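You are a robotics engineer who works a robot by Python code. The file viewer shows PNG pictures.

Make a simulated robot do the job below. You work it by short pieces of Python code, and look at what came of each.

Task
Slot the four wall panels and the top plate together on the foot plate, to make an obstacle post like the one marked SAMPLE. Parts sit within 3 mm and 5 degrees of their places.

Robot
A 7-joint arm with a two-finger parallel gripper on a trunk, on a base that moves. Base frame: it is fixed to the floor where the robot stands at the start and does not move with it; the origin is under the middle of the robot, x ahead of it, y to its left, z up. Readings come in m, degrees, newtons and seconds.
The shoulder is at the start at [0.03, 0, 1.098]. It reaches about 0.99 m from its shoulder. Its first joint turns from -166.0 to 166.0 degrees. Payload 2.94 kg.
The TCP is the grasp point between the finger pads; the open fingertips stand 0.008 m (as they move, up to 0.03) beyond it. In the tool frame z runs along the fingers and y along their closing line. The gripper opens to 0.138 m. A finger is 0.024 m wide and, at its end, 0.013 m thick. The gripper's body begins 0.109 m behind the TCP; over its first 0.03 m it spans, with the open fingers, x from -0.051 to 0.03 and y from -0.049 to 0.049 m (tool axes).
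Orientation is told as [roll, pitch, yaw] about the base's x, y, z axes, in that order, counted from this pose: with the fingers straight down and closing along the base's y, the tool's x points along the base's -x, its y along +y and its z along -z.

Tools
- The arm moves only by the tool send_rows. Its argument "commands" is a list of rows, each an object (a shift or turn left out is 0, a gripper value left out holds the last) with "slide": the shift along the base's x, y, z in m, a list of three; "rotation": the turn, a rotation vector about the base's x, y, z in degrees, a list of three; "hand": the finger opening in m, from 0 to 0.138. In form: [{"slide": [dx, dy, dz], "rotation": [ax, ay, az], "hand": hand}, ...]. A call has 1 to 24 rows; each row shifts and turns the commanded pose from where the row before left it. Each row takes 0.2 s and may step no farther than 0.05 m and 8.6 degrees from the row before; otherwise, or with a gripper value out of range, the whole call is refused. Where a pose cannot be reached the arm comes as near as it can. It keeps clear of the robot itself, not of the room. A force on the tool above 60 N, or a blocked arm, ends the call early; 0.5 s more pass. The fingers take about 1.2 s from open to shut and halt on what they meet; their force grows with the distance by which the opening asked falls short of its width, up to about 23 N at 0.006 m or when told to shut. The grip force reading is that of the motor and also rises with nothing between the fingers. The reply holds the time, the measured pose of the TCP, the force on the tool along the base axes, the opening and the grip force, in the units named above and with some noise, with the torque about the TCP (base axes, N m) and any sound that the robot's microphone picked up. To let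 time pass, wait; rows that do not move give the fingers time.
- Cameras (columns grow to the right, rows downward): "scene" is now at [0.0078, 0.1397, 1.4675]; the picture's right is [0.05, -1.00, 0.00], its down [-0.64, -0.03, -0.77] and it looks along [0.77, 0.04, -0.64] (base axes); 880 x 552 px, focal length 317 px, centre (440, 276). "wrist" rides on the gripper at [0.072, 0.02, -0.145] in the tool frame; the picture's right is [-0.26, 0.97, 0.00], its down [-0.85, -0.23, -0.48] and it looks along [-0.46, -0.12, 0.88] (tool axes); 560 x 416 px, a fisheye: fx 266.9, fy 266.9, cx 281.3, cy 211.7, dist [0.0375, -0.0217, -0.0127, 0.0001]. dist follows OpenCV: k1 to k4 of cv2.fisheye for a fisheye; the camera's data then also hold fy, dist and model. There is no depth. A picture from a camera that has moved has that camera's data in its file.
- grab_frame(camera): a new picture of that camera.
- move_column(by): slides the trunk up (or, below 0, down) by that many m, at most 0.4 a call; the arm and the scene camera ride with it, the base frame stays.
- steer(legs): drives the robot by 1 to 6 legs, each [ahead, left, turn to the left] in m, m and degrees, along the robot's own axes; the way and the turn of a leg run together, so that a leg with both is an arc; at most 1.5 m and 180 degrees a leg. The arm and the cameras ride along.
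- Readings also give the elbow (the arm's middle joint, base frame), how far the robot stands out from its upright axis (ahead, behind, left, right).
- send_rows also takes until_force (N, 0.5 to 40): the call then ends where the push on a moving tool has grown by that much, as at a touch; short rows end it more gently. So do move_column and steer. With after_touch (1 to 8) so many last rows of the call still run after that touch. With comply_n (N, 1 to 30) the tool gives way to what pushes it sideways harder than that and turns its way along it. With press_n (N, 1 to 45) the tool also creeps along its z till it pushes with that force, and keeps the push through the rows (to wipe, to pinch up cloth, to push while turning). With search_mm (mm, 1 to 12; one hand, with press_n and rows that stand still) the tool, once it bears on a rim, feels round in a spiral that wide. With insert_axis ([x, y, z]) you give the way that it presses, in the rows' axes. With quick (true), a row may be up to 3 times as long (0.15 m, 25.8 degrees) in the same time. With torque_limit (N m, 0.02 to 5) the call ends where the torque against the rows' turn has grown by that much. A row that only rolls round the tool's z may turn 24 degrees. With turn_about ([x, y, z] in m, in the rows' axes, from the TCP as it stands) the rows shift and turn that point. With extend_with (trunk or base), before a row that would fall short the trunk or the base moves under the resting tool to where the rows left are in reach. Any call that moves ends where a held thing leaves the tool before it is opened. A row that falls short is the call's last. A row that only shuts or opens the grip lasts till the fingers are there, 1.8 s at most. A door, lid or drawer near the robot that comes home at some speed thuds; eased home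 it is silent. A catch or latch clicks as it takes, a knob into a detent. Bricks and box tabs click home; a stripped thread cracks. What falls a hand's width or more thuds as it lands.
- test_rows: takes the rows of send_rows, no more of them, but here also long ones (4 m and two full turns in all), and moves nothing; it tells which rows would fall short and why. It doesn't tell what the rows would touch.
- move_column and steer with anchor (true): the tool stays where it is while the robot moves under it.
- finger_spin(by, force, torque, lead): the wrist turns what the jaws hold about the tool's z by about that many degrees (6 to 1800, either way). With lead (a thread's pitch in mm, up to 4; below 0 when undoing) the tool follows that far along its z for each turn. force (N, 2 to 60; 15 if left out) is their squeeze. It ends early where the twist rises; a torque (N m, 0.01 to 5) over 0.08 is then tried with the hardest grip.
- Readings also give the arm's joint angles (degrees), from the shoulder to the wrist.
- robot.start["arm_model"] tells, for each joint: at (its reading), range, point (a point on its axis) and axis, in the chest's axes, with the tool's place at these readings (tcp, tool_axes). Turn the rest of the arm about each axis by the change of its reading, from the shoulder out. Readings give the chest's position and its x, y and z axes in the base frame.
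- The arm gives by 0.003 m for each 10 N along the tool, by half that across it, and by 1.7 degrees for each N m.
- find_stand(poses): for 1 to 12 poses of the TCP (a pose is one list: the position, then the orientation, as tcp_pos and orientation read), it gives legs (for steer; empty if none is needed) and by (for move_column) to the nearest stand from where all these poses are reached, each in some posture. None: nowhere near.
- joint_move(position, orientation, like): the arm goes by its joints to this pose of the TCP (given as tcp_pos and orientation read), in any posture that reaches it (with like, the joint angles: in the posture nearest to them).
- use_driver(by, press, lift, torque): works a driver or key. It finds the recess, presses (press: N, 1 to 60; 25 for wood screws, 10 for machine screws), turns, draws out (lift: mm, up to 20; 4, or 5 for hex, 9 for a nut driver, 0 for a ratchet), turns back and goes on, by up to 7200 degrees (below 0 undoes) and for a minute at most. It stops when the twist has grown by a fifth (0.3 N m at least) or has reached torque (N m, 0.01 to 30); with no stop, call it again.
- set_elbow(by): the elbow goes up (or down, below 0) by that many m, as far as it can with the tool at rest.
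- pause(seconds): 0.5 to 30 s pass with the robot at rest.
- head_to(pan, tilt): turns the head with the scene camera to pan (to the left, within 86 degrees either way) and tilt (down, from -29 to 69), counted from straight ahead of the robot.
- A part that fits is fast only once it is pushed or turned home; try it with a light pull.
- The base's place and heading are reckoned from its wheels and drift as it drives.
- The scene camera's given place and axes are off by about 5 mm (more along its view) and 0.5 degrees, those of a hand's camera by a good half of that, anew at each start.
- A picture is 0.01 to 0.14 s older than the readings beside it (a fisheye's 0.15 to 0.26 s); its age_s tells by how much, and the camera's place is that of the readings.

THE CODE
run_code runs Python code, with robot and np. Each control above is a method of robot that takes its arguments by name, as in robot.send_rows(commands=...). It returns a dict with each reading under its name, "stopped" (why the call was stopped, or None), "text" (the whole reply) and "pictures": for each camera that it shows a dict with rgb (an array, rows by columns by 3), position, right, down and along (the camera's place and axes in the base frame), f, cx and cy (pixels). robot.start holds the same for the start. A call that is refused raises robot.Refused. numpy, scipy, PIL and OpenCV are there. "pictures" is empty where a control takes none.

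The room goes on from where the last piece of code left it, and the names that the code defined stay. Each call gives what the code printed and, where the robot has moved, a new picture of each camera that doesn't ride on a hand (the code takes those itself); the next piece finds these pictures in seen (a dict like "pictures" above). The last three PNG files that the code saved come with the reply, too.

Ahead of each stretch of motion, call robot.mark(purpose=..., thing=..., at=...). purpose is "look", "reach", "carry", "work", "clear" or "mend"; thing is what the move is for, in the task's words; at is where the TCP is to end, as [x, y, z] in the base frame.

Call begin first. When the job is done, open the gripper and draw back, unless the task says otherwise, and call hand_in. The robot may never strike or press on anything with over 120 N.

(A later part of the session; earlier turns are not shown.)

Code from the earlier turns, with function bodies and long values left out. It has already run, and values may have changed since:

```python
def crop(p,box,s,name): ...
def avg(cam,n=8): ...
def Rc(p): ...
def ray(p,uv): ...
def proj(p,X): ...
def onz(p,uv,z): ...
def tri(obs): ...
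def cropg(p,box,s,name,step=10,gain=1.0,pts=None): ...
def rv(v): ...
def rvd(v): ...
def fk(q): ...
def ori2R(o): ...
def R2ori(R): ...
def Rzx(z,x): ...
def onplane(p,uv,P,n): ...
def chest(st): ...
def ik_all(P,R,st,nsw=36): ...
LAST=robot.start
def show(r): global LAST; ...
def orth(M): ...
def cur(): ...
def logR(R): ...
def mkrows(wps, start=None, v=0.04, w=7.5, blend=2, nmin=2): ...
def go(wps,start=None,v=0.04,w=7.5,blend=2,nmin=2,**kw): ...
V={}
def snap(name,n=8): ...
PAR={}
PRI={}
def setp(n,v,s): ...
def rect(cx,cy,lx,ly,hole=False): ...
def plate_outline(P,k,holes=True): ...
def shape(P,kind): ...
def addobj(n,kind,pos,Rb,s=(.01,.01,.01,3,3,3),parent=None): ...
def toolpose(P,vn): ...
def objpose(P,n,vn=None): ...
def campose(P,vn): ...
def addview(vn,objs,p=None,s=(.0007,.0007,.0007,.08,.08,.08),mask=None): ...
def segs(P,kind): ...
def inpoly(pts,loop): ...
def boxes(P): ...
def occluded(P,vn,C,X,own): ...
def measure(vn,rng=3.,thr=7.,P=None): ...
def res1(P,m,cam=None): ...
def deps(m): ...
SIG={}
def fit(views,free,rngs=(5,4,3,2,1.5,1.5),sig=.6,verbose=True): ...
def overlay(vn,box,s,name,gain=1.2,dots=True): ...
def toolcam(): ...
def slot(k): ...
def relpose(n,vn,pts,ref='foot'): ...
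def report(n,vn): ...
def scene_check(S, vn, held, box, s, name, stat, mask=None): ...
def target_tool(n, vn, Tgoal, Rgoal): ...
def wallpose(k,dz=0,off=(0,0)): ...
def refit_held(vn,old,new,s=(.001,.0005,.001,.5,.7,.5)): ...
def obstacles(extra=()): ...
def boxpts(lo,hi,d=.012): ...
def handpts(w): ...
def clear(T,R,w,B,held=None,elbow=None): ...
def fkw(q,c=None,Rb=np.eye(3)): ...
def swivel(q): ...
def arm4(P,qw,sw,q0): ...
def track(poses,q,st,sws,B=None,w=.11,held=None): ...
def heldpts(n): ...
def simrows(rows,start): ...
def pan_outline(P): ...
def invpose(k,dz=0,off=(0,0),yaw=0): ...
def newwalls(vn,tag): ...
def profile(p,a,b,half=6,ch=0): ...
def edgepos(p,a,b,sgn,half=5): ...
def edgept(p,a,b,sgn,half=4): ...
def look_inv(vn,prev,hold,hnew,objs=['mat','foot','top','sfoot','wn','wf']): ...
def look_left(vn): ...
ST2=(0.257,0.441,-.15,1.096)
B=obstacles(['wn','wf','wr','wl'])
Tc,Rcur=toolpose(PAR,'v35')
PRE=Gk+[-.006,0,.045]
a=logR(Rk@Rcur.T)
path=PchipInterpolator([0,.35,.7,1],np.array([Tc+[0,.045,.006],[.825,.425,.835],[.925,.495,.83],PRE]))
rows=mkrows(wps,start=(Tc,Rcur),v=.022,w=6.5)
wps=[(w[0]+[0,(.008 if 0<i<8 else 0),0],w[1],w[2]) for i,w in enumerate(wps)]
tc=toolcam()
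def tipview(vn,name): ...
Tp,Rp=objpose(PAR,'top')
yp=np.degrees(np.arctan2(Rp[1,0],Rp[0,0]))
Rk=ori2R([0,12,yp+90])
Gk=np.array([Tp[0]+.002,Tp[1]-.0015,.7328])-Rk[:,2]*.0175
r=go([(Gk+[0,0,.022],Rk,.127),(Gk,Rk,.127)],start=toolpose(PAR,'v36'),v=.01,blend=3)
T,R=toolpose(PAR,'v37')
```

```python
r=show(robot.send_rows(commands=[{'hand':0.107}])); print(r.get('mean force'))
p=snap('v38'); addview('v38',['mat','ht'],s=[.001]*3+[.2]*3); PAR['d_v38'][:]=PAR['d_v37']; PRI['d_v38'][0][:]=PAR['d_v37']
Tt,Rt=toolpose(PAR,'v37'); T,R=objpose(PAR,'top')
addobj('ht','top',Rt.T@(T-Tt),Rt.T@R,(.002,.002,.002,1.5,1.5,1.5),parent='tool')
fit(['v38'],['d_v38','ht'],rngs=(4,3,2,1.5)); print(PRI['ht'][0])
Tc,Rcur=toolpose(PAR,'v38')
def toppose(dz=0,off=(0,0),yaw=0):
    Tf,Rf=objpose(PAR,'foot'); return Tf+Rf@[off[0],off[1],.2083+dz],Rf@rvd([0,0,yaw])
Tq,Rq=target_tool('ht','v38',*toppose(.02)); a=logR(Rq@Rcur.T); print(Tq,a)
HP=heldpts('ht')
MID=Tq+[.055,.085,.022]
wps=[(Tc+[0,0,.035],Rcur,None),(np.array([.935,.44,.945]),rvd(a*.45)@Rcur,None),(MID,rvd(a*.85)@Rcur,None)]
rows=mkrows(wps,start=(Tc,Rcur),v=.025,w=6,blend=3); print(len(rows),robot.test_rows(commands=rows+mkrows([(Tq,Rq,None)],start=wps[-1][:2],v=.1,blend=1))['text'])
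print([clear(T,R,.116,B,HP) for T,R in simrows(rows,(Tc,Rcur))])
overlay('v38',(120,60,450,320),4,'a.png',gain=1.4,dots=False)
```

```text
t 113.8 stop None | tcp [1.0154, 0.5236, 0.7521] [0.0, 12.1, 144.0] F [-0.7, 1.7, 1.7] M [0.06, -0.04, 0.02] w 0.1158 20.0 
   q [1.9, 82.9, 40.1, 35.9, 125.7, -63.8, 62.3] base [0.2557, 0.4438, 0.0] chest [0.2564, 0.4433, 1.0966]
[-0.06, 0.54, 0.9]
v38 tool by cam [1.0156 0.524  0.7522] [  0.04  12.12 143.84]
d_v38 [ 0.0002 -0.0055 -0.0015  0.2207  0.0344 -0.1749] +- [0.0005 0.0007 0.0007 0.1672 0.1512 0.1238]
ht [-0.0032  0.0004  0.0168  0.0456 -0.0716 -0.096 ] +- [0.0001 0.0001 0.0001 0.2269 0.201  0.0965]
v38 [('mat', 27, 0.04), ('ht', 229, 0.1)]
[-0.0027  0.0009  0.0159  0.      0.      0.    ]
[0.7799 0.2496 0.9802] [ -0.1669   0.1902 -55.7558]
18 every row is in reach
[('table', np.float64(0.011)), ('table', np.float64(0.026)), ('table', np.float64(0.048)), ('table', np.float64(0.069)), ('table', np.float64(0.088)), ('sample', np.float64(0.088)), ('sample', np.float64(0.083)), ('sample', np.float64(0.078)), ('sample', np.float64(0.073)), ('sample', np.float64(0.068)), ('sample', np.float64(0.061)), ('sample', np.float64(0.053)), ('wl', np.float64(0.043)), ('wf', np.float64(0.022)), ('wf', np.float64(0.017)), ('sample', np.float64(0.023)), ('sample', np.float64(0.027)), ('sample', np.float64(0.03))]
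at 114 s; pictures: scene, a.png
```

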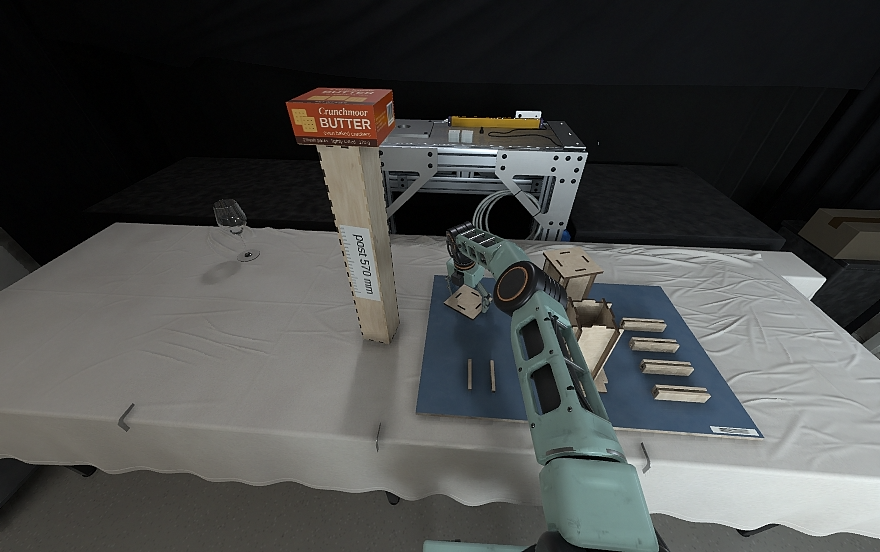

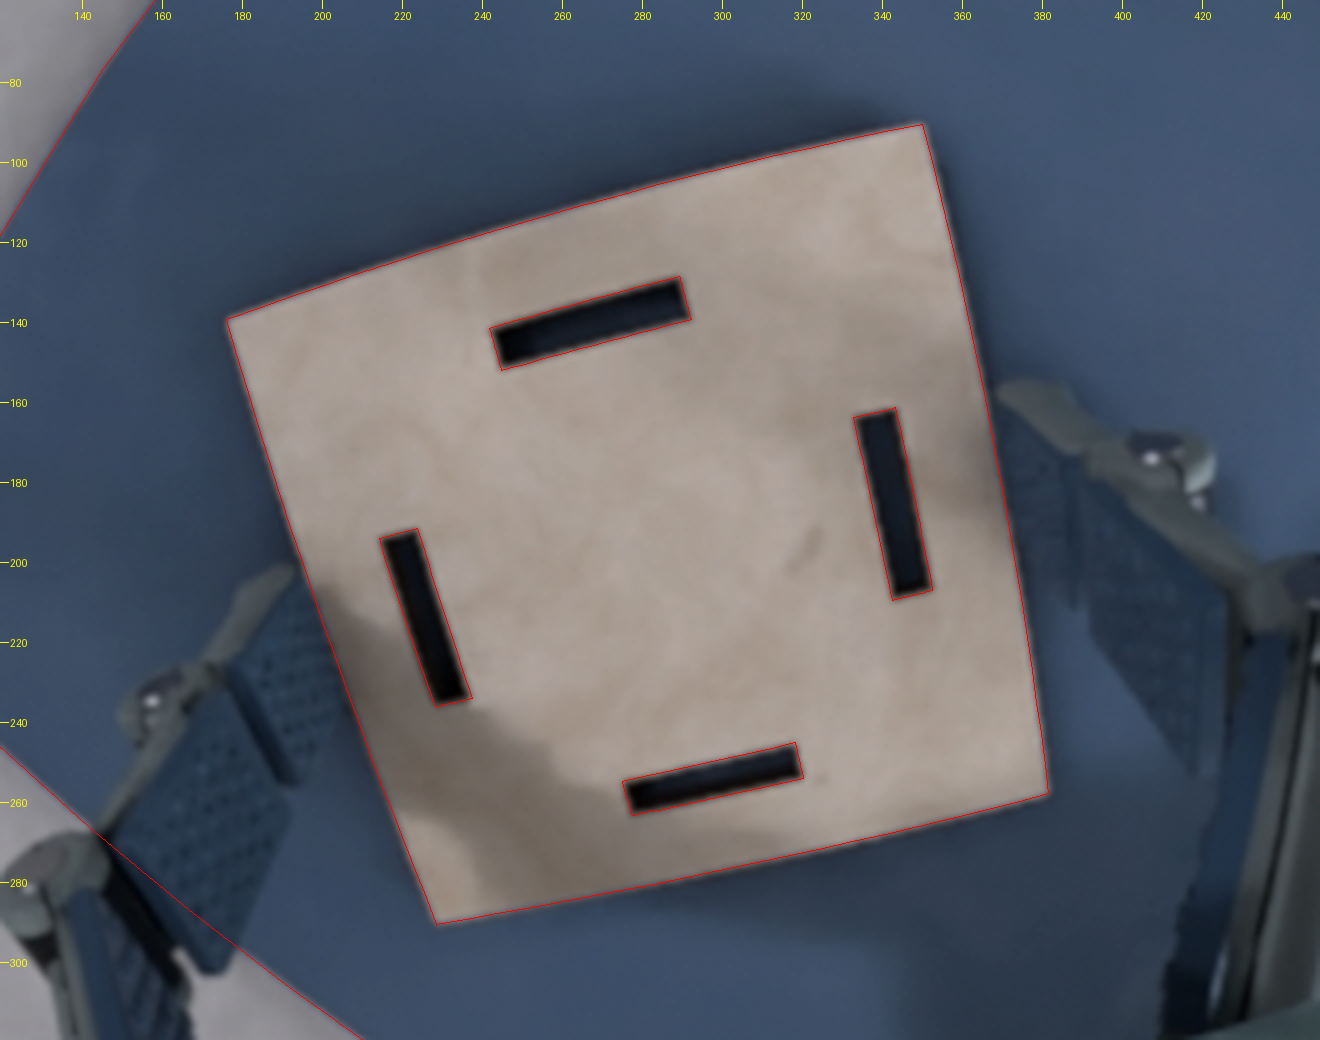

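```python
MID=Tq+[.04,.115,.022]
wps=[(Tc+[0,0,.035],Rcur,None),(np.array([.905,.45,.95]),rvd(a*.55)@Rcur,None),(MID,rvd(a*.92)@Rcur,None)]
rows=mkrows(wps,start=(Tc,Rcur),v=.022,w=6,blend=3); t=robot.test_rows(commands=rows)['text']; print(len(rows),t,min(clear(T,R,.116,B,HP)[1] for T,R in simrows(rows,(Tc,Rcur))[3:])); assert 'every row' in t
robot.mark(purpose='carry',thing='top plate',at=[0.781,0.254,0.96])
r=show(robot.send_rows(commands=rows)); print(r['elbow'])
p=snap('v39'); OB6=['mat','foot','sfoot','stop','wn','wf','wr','wl']; addview('v39',OB6+['ht'],s=[.004,.004,.002,.3,.3,.5]); PAR['d_v39'][:]=[-.001,-.005,-.001,0,0,-.2]; PRI['d_v39'][0][:]=PAR['d_v39']
fit(['v39'],['d_v39'],rngs=(6,4,3,2)); refit_held('v39','ht','htb',(.001,.001,.001,1,2,.5))
overlay('v39',(0,0,560,416),3,'a.png',gain=1.3)
cropg(p,(180,0,420,160),6,'b.png',gain=1.6)
```

```text
20 every row is in reach 0.03
t 118.3 stop None | tcp [0.8196, 0.3686, 1.0018] [0.5, 12.4, 92.9] F [0.4, -0.8, 0.0] M [-0.02, -0.02, -0.05] w 0.1158 19.4 
   q [29.1, 34.4, 39.8, 87.8, 144.0, -69.9, 107.1] base [0.2557, 0.4438, 0.0] chest [0.2566, 0.4432, 1.0966]
[0.4927, 0.354, 1.377]
v39 tool by cam [0.8188 0.3675 1.0012] [ 0.52 12.4  92.82]
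d_v39 [-0.0015 -0.0037 -0.0002  0.0342 -0.163  -0.221 ] +- [0.0001 0.0001 0.0001 0.0277 0.0305 0.03  ]
v39 [('mat', 77, 0.08), ('foot', 5, 0.19), ('sfoot', 34, 0.08), ('stop', 144, 0.1), ('wn', 52, 0.14), ('wf', 38, 0.26), ('wr', 20, 0.21), ('wl', 47, 0.2), ('ht', 229, 0.16)]
htb [-0.0674  0.0026  0.2411] [ 0.0594 -0.1499  0.0134]
at 118 s; pictures: scene, a.png, b.png
```

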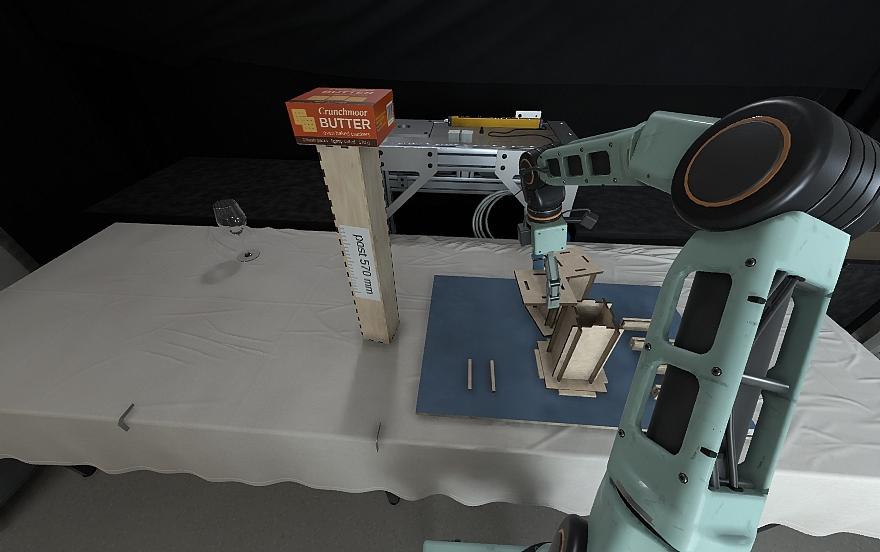

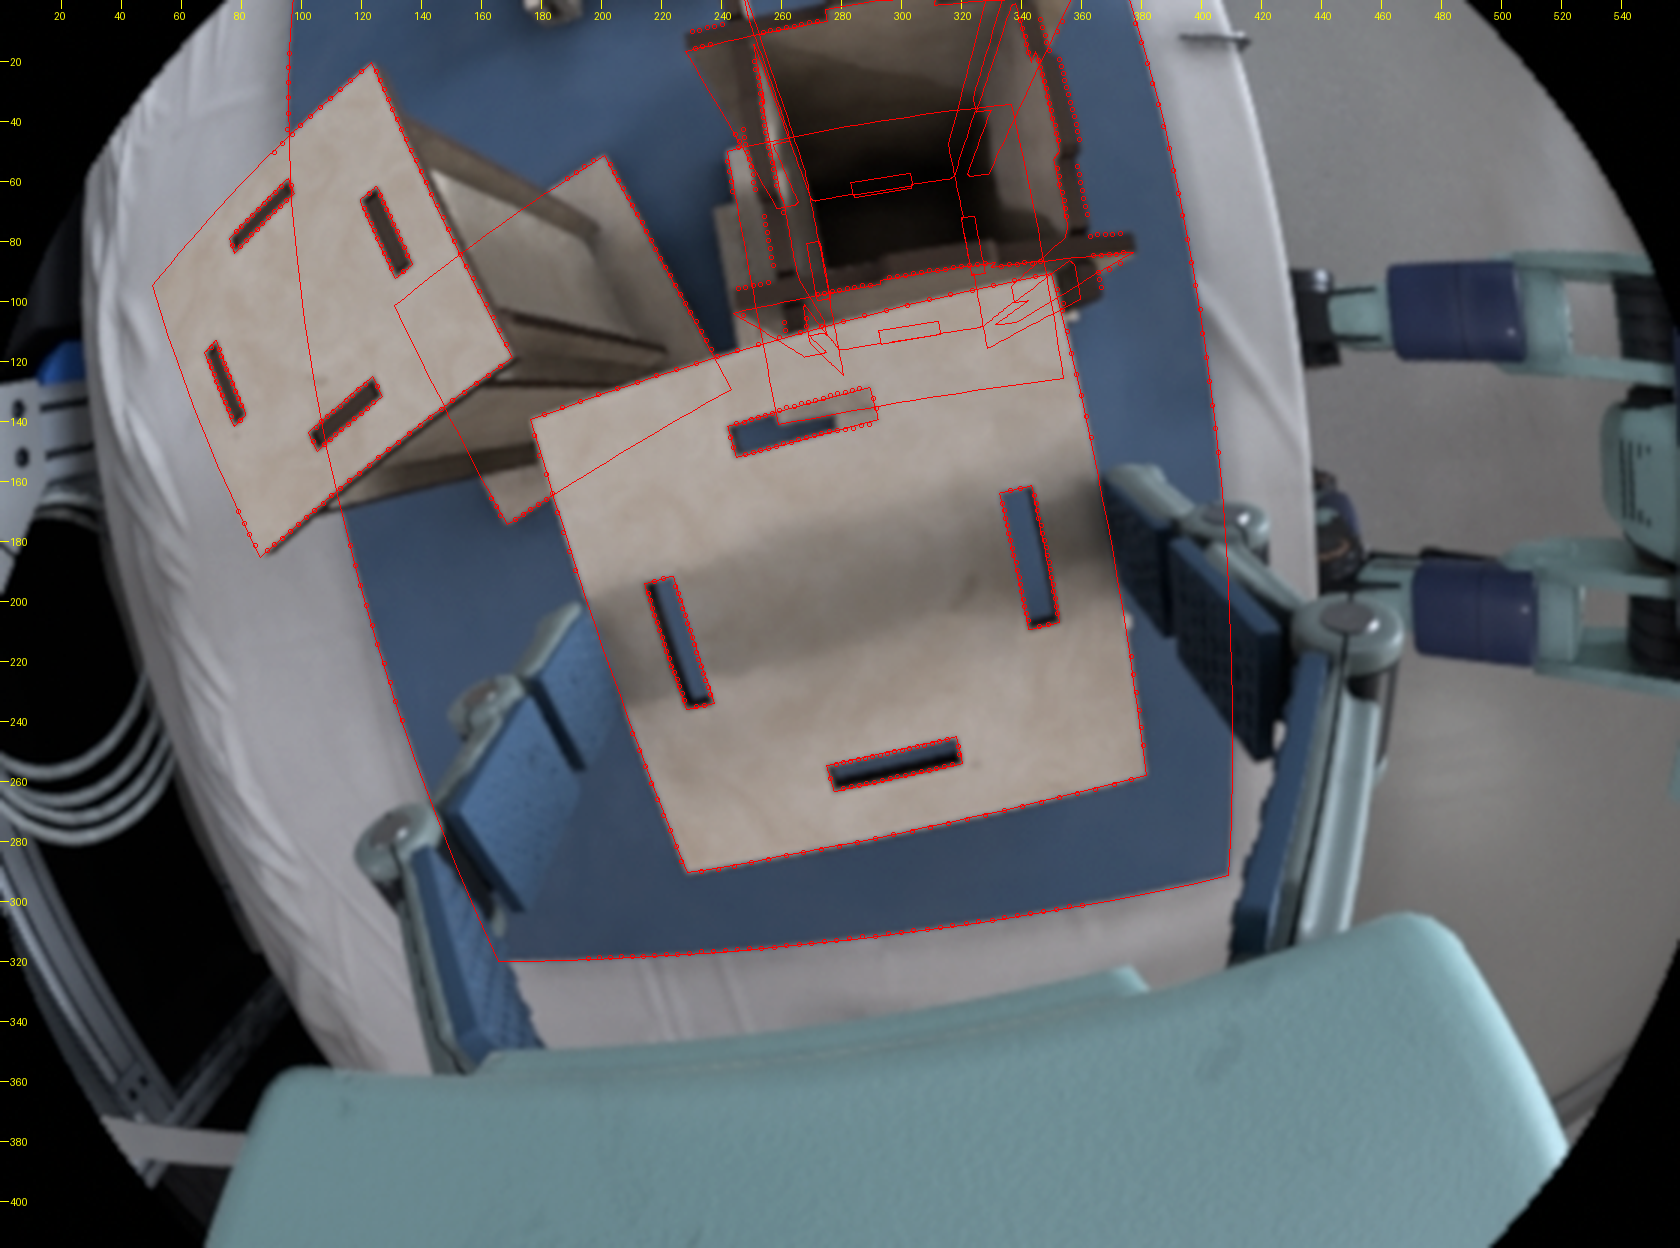

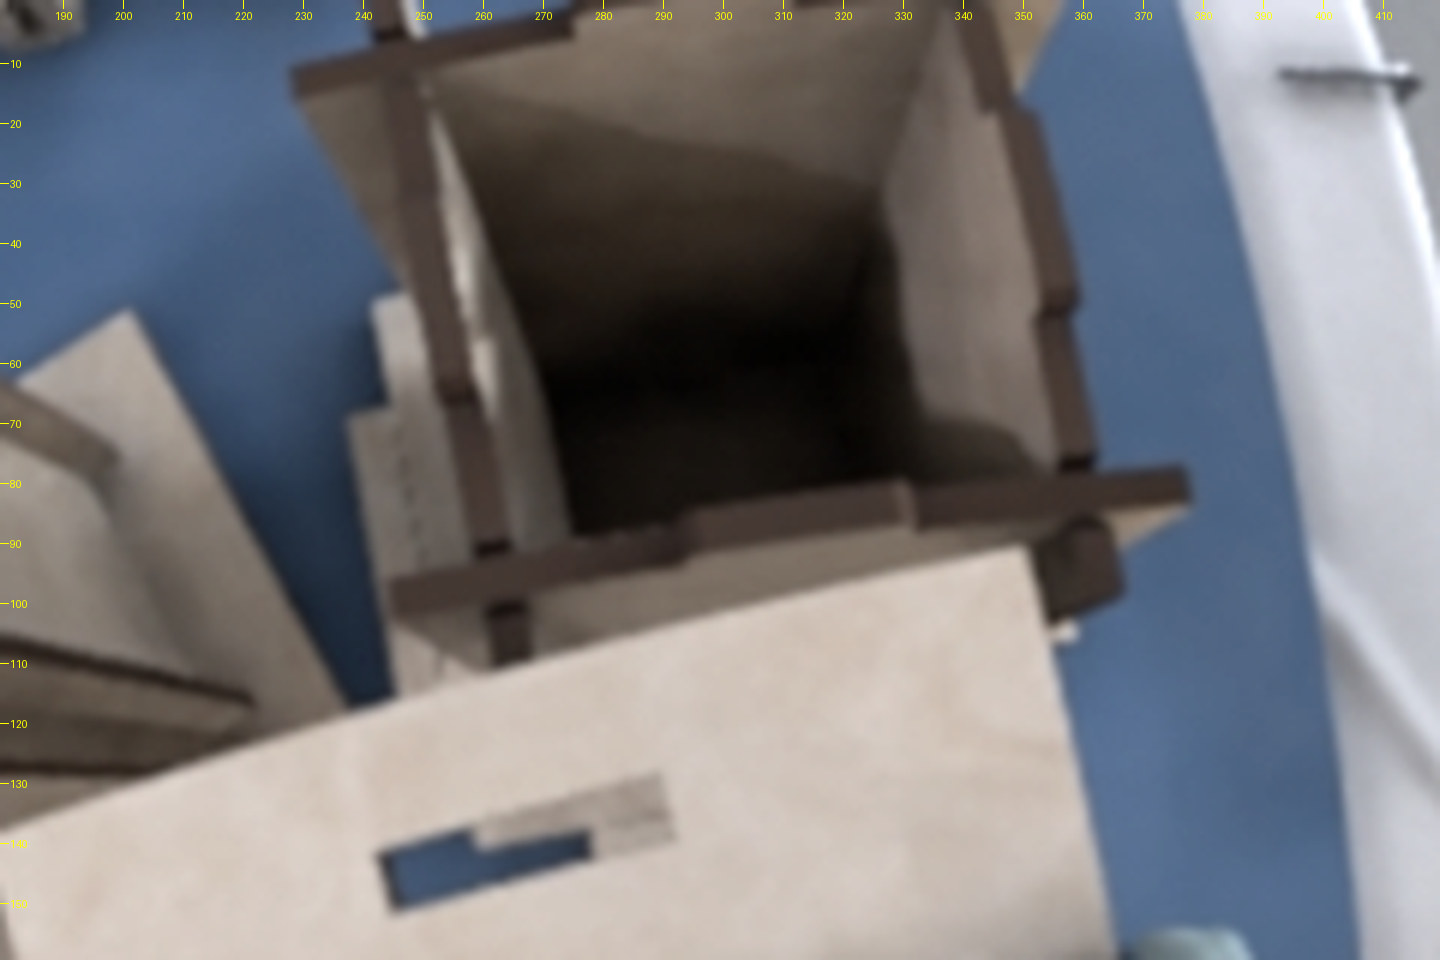

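```python
for n,(T,R) in {'wn2':wallpose('near',.0008),'wf2':wallpose('far',.0008),'wr2':invpose('right'),'wl2':invpose('left')}.items():
    addobj(n,'pan',T,R,(.0005,.0005,.0002)+((.03,.4,.5) if n in('wn2','wf2') else (.4,.03,.5)))
W4=['wn2','wf2','wr2','wl2']; OB6=['mat','foot','sfoot','stop']+W4
V['v39']['objs']=OB6+['htb']
fit(['v39'],['d_v39']+W4,rngs=(2,1.5,1.5,1.2),sig=.3,verbose=False)
def tabs(vn): return np.array([relpose(n,vn,[(0,.1075*(1 if n in('wn2','wf2') else -1),0)])[0] for n in W4])*1000
print(tabs('v39'),PAR['d_v39']); print([PAR[n][5].round(2) for n in W4])
overlay('v39',(220,0,390,120),9,'a.png',gain=1.6)
```

```text
[[-40.9626  -0.0223 211.0491]
 [ 39.3859  -0.0146 211.0027]
 [ -0.3369 -40.1011 211.0147]
 [ -0.3229  40.1015 211.0214]] [-0.0014 -0.0036 -0.0001  0.0219 -0.1508 -0.2415]
[np.float64(0.35), np.float64(0.37), np.float64(-0.13), np.float64(-0.4)]
at 118 s; pictures: a.png
```

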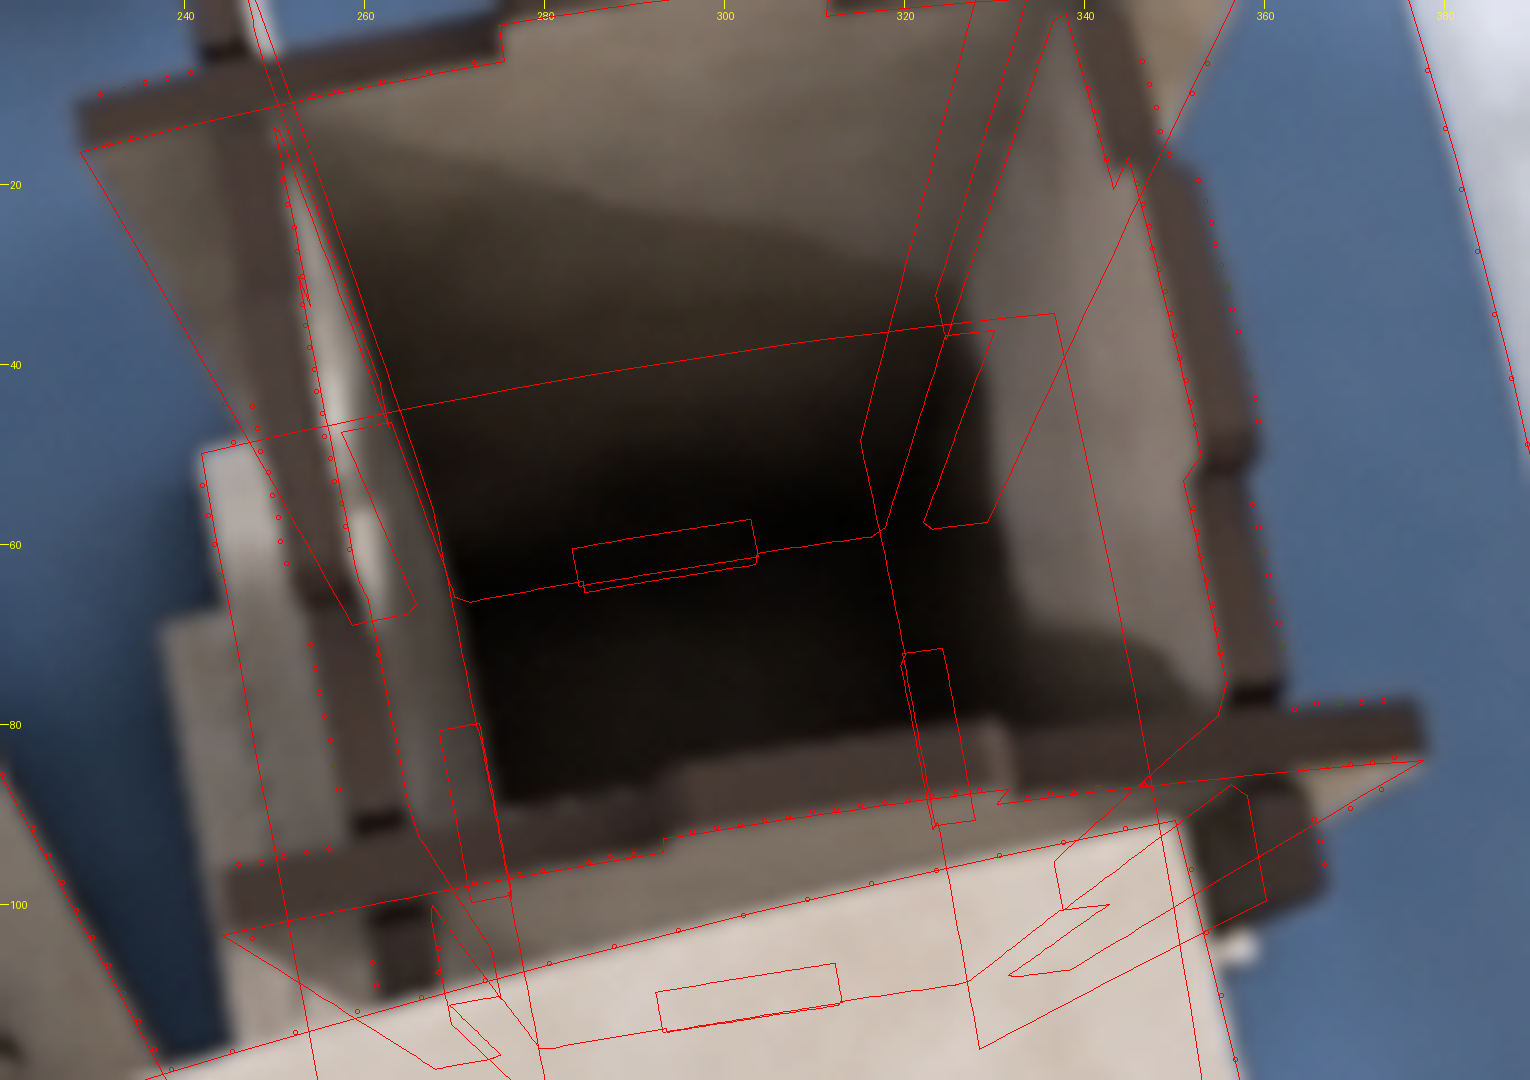

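```python
def toppose(dz=0,off=(0,0),yaw=0,tilt=0):
    Tf,Rf=objpose(PAR,'foot'); return Tf+Rf@[off[0],off[1],.2083+dz],Rf@rvd([0,-tilt,0])@rvd([0,0,yaw])
def rtop(n,vn):
    a=relpose(n,vn,[(-.04,0,-.005),(.04,0,-.005),(0,-.04,-.005),(0,.04,-.005)])*1000
    print('slot mouth minus tab top (near, far, right, left):\n',(a-tabs('v39')).round(2))
def look_top(vn,prev,hold,hnew):
    p=snap(vn); addview(vn,['mat','sfoot','stop',hold],s=[.0015]*3+[.2]*3); PAR['d_'+vn][:]=PAR['d_'+prev]; PRI['d_'+vn][0][:]=PAR['d_'+prev]
    fit([vn],['d_'+vn],rngs=(4,3,2),verbose=False); refit_held(vn,hold,hnew,(.001,.001,.001,1,2,.5)); print(PAR['d_'+vn],SIG['d_'+vn]); rtop(hnew,vn)
    cropg(p,(160,70,400,300),6,'a.png',gain=1.5,step=20)
T1,R1_=target_tool('htb','v39',*toppose(.0077+.0021+.003,(-1.0,0),0,3)); print(T1,R2ori(R1_))
wps=[(T1+[.004,.012,.016],R1_,None),(T1+[0,0,.007],R1_,None),(T1,R1_,None)]
rows=mkrows(wps,start=toolpose(PAR,'v39'),v=.012,w=3,blend=3); print([clear(T,R,.116,B,HP)[1] for T,R in simrows(rows,toolpose(PAR,'v39'))])
r=show(robot.send_rows(commands=rows))
look_top('v40','v39','htb','htc')
overlay('v40',(0,0,560,416),2,'b.png')
```

```text
[-0.2204  0.2837  0.9733] [-2.9095 12.1491 87.3749]
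[np.float64(0.034), np.float64(0.034), np.float64(0.034), np.float64(0.034), np.float64(0.034), np.float64(0.033), np.float64(0.033), np.float64(0.033), np.float64(0.033), np.float64(0.033), np.float64(0.033), np.float64(0.033), np.float64(0.033), np.float64(0.033), np.float64(0.036), np.float64(0.042), np.float64(0.05), np.float64(0.06), np.float64(0.07), np.float64(0.081), np.float64(0.092), np.float64(0.102), np.float64(0.111), np.float64(0.122), np.float64(0.132), np.float64(0.143), np.float64(0.154), np.float64(0.165), np.float64(0.176), np.float64(0.186), np.float64(0.197), np.float64(0.208), np.float64(0.219), np.float64(0.23), np.float64(0.241), np.float64(0.252), np.float64(0.264), np.float64(0.269), np.float64(0.273), np.float64(0.278), np.float64(0.283), np.float64(0.289), np.float64(0.295), np.float64(0.301), np.float64(0.308), np.float64(0.315), np.float64(0.322), np.float64(0.33), np.float64(0.338), np.float64(0.346), np.float64(0.354), np.float64(0.362), np.float64(0.371), np.float64(0.38), np.float64(0.389), np.float64(0.398), np.float64(0.407), np.float64(0.417), np.float64(0.426), np.float64(0.436), np.float64(0.445), np.float64(0.455), np.float64(0.465), np.float64(0.475), np.float64(0.485), np.float64(0.495), np.float64(0.506), np.float64(0.516), np.float64(0.526), np.float64(0.537), np.float64(0.547), np.float64(0.558), np.float64(0.568), np.float64(0.579), np.float64(0.59), np.float64(0.6), np.float64(0.611), np.float64(0.622), np.float64(0.633), np.float64(0.644), np.float64(0.655), np.float64(0.665), np.float64(0.676), np.float64(0.687), np.float64(0.698), np.float64(0.71), np.float64(0.721), np.float64(0.728), np.float64(0.732), np.float64(0.732), np.float64(0.731)]
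Traceback (most recent call last):
  File "code66", line 14, in <module>
    r=show(robot.send_rows(commands=rows))
           ~~~~~~~~~~~~~~~^^^^^^^^^^^^^^^
Refused: the rows must be a list of 1 to 24 entries
at 118 s; pictures: none, as the robot has not moved
```

```python
T1,R1_=target_tool('htb','v39',*toppose(.0077+.0021+.003,(-.001,0),0,3)); print(T1,R2ori(R1_))
assert np.linalg.norm(T1-[.78,.25,.973])<.01
wps=[(T1+[.004,.012,.016],R1_,None),(T1+[0,0,.007],R1_,None),(T1,R1_,None)]
rows=mkrows(wps,start=toolpose(PAR,'v39'),v=.012,w=3,blend=3); cl=[float(clear(T,R,.116,B,HP)[1]) for T,R in simrows(rows,toolpose(PAR,'v39'))]; print(cl); assert min(cl[:-3])>.004
r=show(robot.send_rows(commands=rows))
look_top('v40','v39','htb','htc')
overlay('v40',(0,0,560,416),2,'b.png')
```

```text
[0.778  0.2497 0.9733] [-2.9095 12.1491 87.3749]
[0.034, 0.033, 0.032, 0.03, 0.028, 0.026, 0.025, 0.023, 0.022, 0.02, 0.017, 0.011, 0.007, 0.004]
t 121.3 stop None | tcp [0.7796, 0.2552, 0.9751] [-2.9, 12.0, 87.7] F [0.2, 0.2, -0.9] M [0.0, -0.02, 0.04] w 0.1158 19.9 
   q [42.8, 30.4, 36.8, 97.5, 144.9, -57.5, 100.5] base [0.2557, 0.4438, 0.0] chest [0.2566, 0.4433, 1.0966]
v40 tool by cam [0.7805 0.2562 0.9761] [-2.98 11.84 87.69]
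htc [ 0.0097  0.0592 -0.0303] [ 0.0174 -0.0353 -0.0017]
[-0.002  -0.0042  0.0009  0.0332 -0.0773 -0.3838] [0.0003 0.0004 0.0002 0.0583 0.0527 0.0878]
slot mouth minus tab top (near, far, right, left):
 [[ 0.31  2.01  6.18]
 [-0.16  1.91 10.59]
 [-0.41  2.04  8.19]
 [-0.36  1.84  8.6 ]]
at 121 s; pictures: scene, a.png, b.png
```

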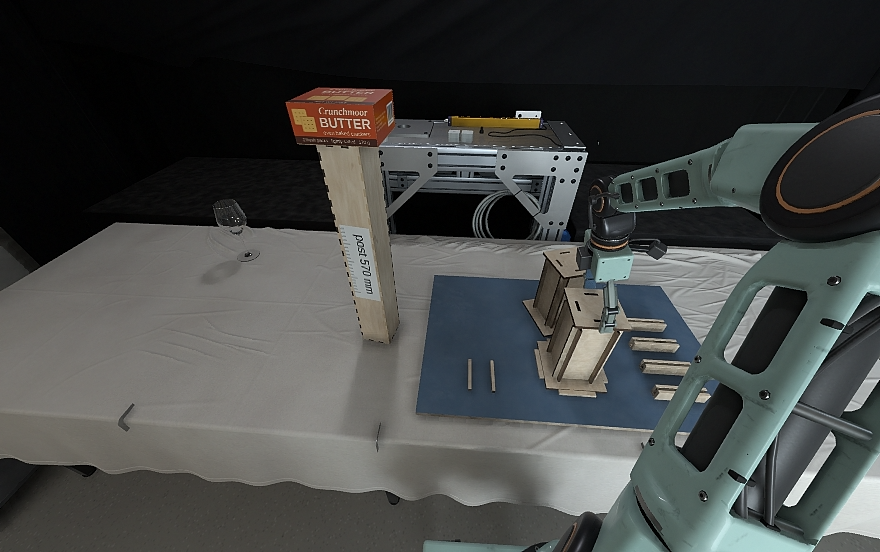

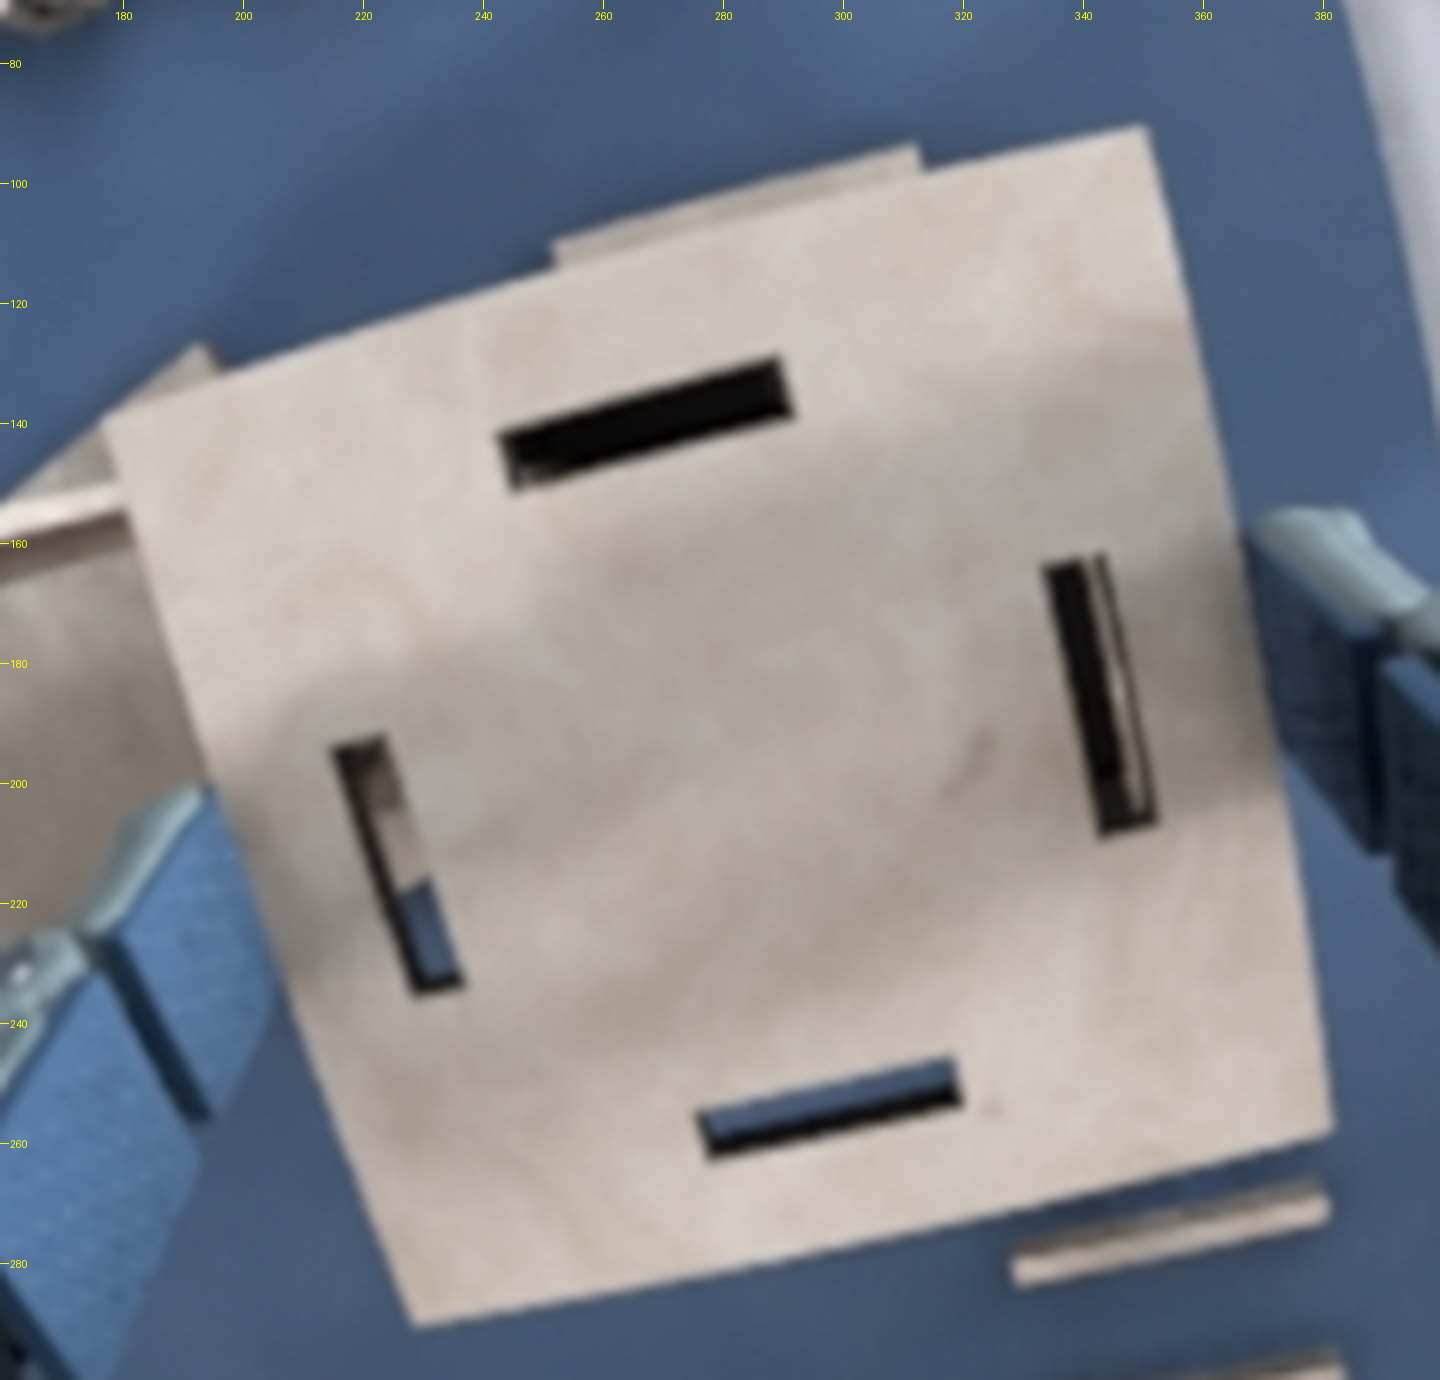

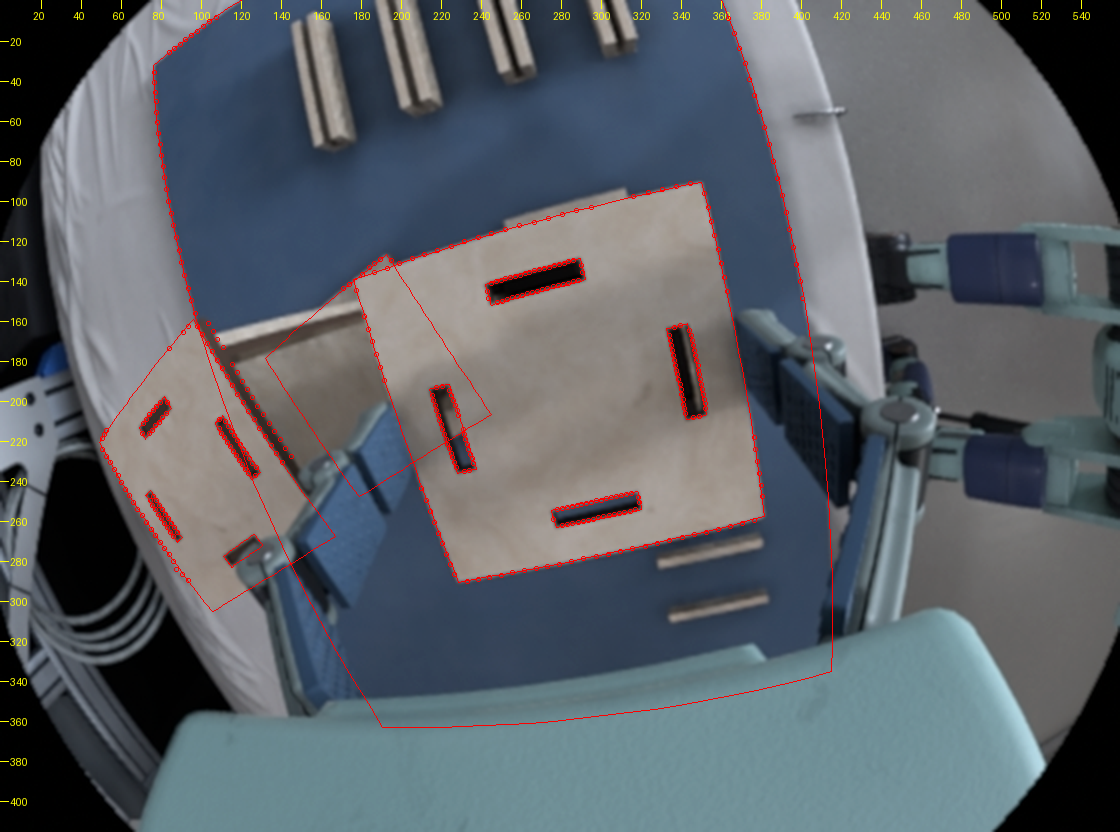

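```python
robot.mark(purpose='work',thing='top plate',at=[0.780,0.254,0.96])
rows=[{'slide':[-.0003,-.0013,-.001]},{'slide':[0,-.0006,-.0015]}]+[{'slide':[0,0,-.0015]}]*4
r=show(robot.send_rows(commands=rows,until_force=2.5))
look_top('v41','v40','htb','htd')
```

```text
t 123.2 stop stopped in row 6: the force on the tool changed by as much as was asked; the commanded pose now lies on the row's line, as far along as the tool got | tcp [0.7791, 0.2528, 0.9698] [-2.9, 11.9, 87.7] F [0.3, 0.5, -0.6] M [-0.02, -0.02, -0.02] w 0.1158 19.7 
   q [42.8, 30.9, 36.4, 97.7, 144.5, -56.8, 100.6] base [0.2557, 0.4438, 0.0] chest [0.2567, 0.4433, 1.0966]
v41 tool by cam [0.7788 0.2519 0.9696] [-2.87 11.95 87.65]
htd [ 0.2768  0.0869 -0.5182] [-0.1227  0.2045 -0.0459]
[-0.0017 -0.0048 -0.0003  0.0029 -0.1453 -0.3702] [0.0003 0.0004 0.0002 0.0603 0.0526 0.0898]
slot mouth minus tab top (near, far, right, left):
 [[-0.5  -2.11 -0.35]
 [-0.96 -2.21  3.88]
 [-1.23 -2.08  1.76]
 [-1.15 -2.28  1.79]]
at 123 s; pictures: scene, a.png
```

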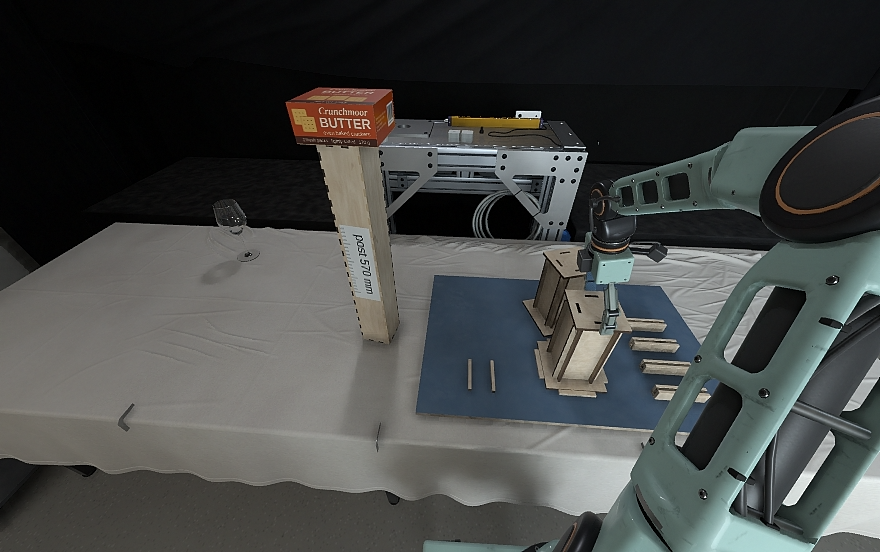

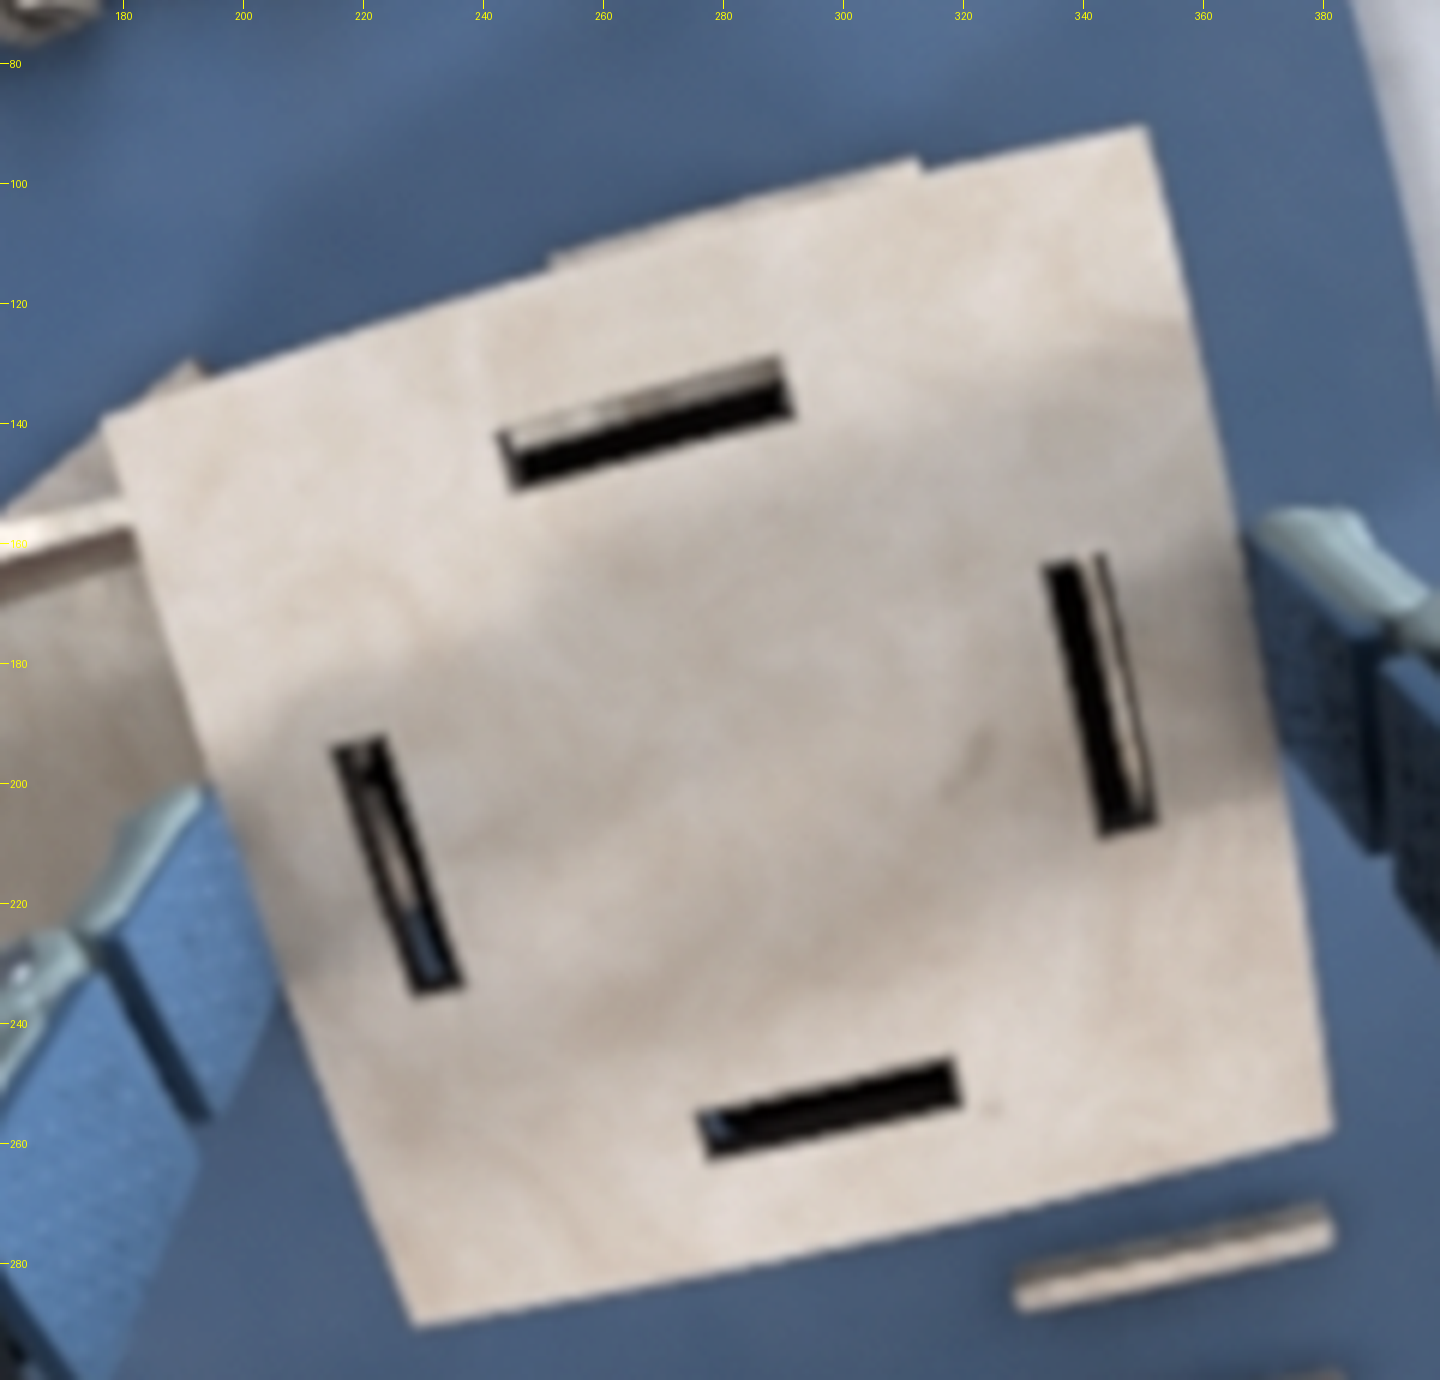

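```python
rows=[{'slide':[.0001,.0007,0]}]*3+[{'slide':[.0002,0,0]}]*3+[{}]*2
r=show(robot.send_rows(commands=rows,press_n=1,insert_axis=[0,0,-1])); print(r.get('mean force'))
look_top('v42','v41','htd','hte')
```

```text
t 125.1 stop None | tcp [0.7813, 0.2541, 0.9651] [-2.9, 12.0, 87.7] F [0.2, -0.2, 0.5] M [-0.01, 0.01, 0.01] w 0.1158 20.0 
   q [42.4, 31.1, 36.3, 97.9, 144.3, -56.5, 101.1] base [0.2557, 0.4438, 0.0] chest [0.2567, 0.4432, 1.0966]
[-0.26, -0.13, -0.66]
v42 tool by cam [0.7821 0.2534 0.9665] [-2.95 11.97 87.61]
hte [-0.2857 -0.1054  0.3613] [ 0.0523 -0.0689  0.0149]
[-0.0035 -0.0042  0.0017  0.0088 -0.1516 -0.3206] [0.0003 0.0004 0.0002 0.0628 0.0524 0.0925]
slot mouth minus tab top (near, far, right, left):
 [[ 0.6   0.07 -2.71]
 [ 0.14  0.02  1.65]
 [-0.1   0.13 -0.55]
 [-0.08 -0.08 -0.5 ]]
at 125 s; pictures: scene, a.png
```

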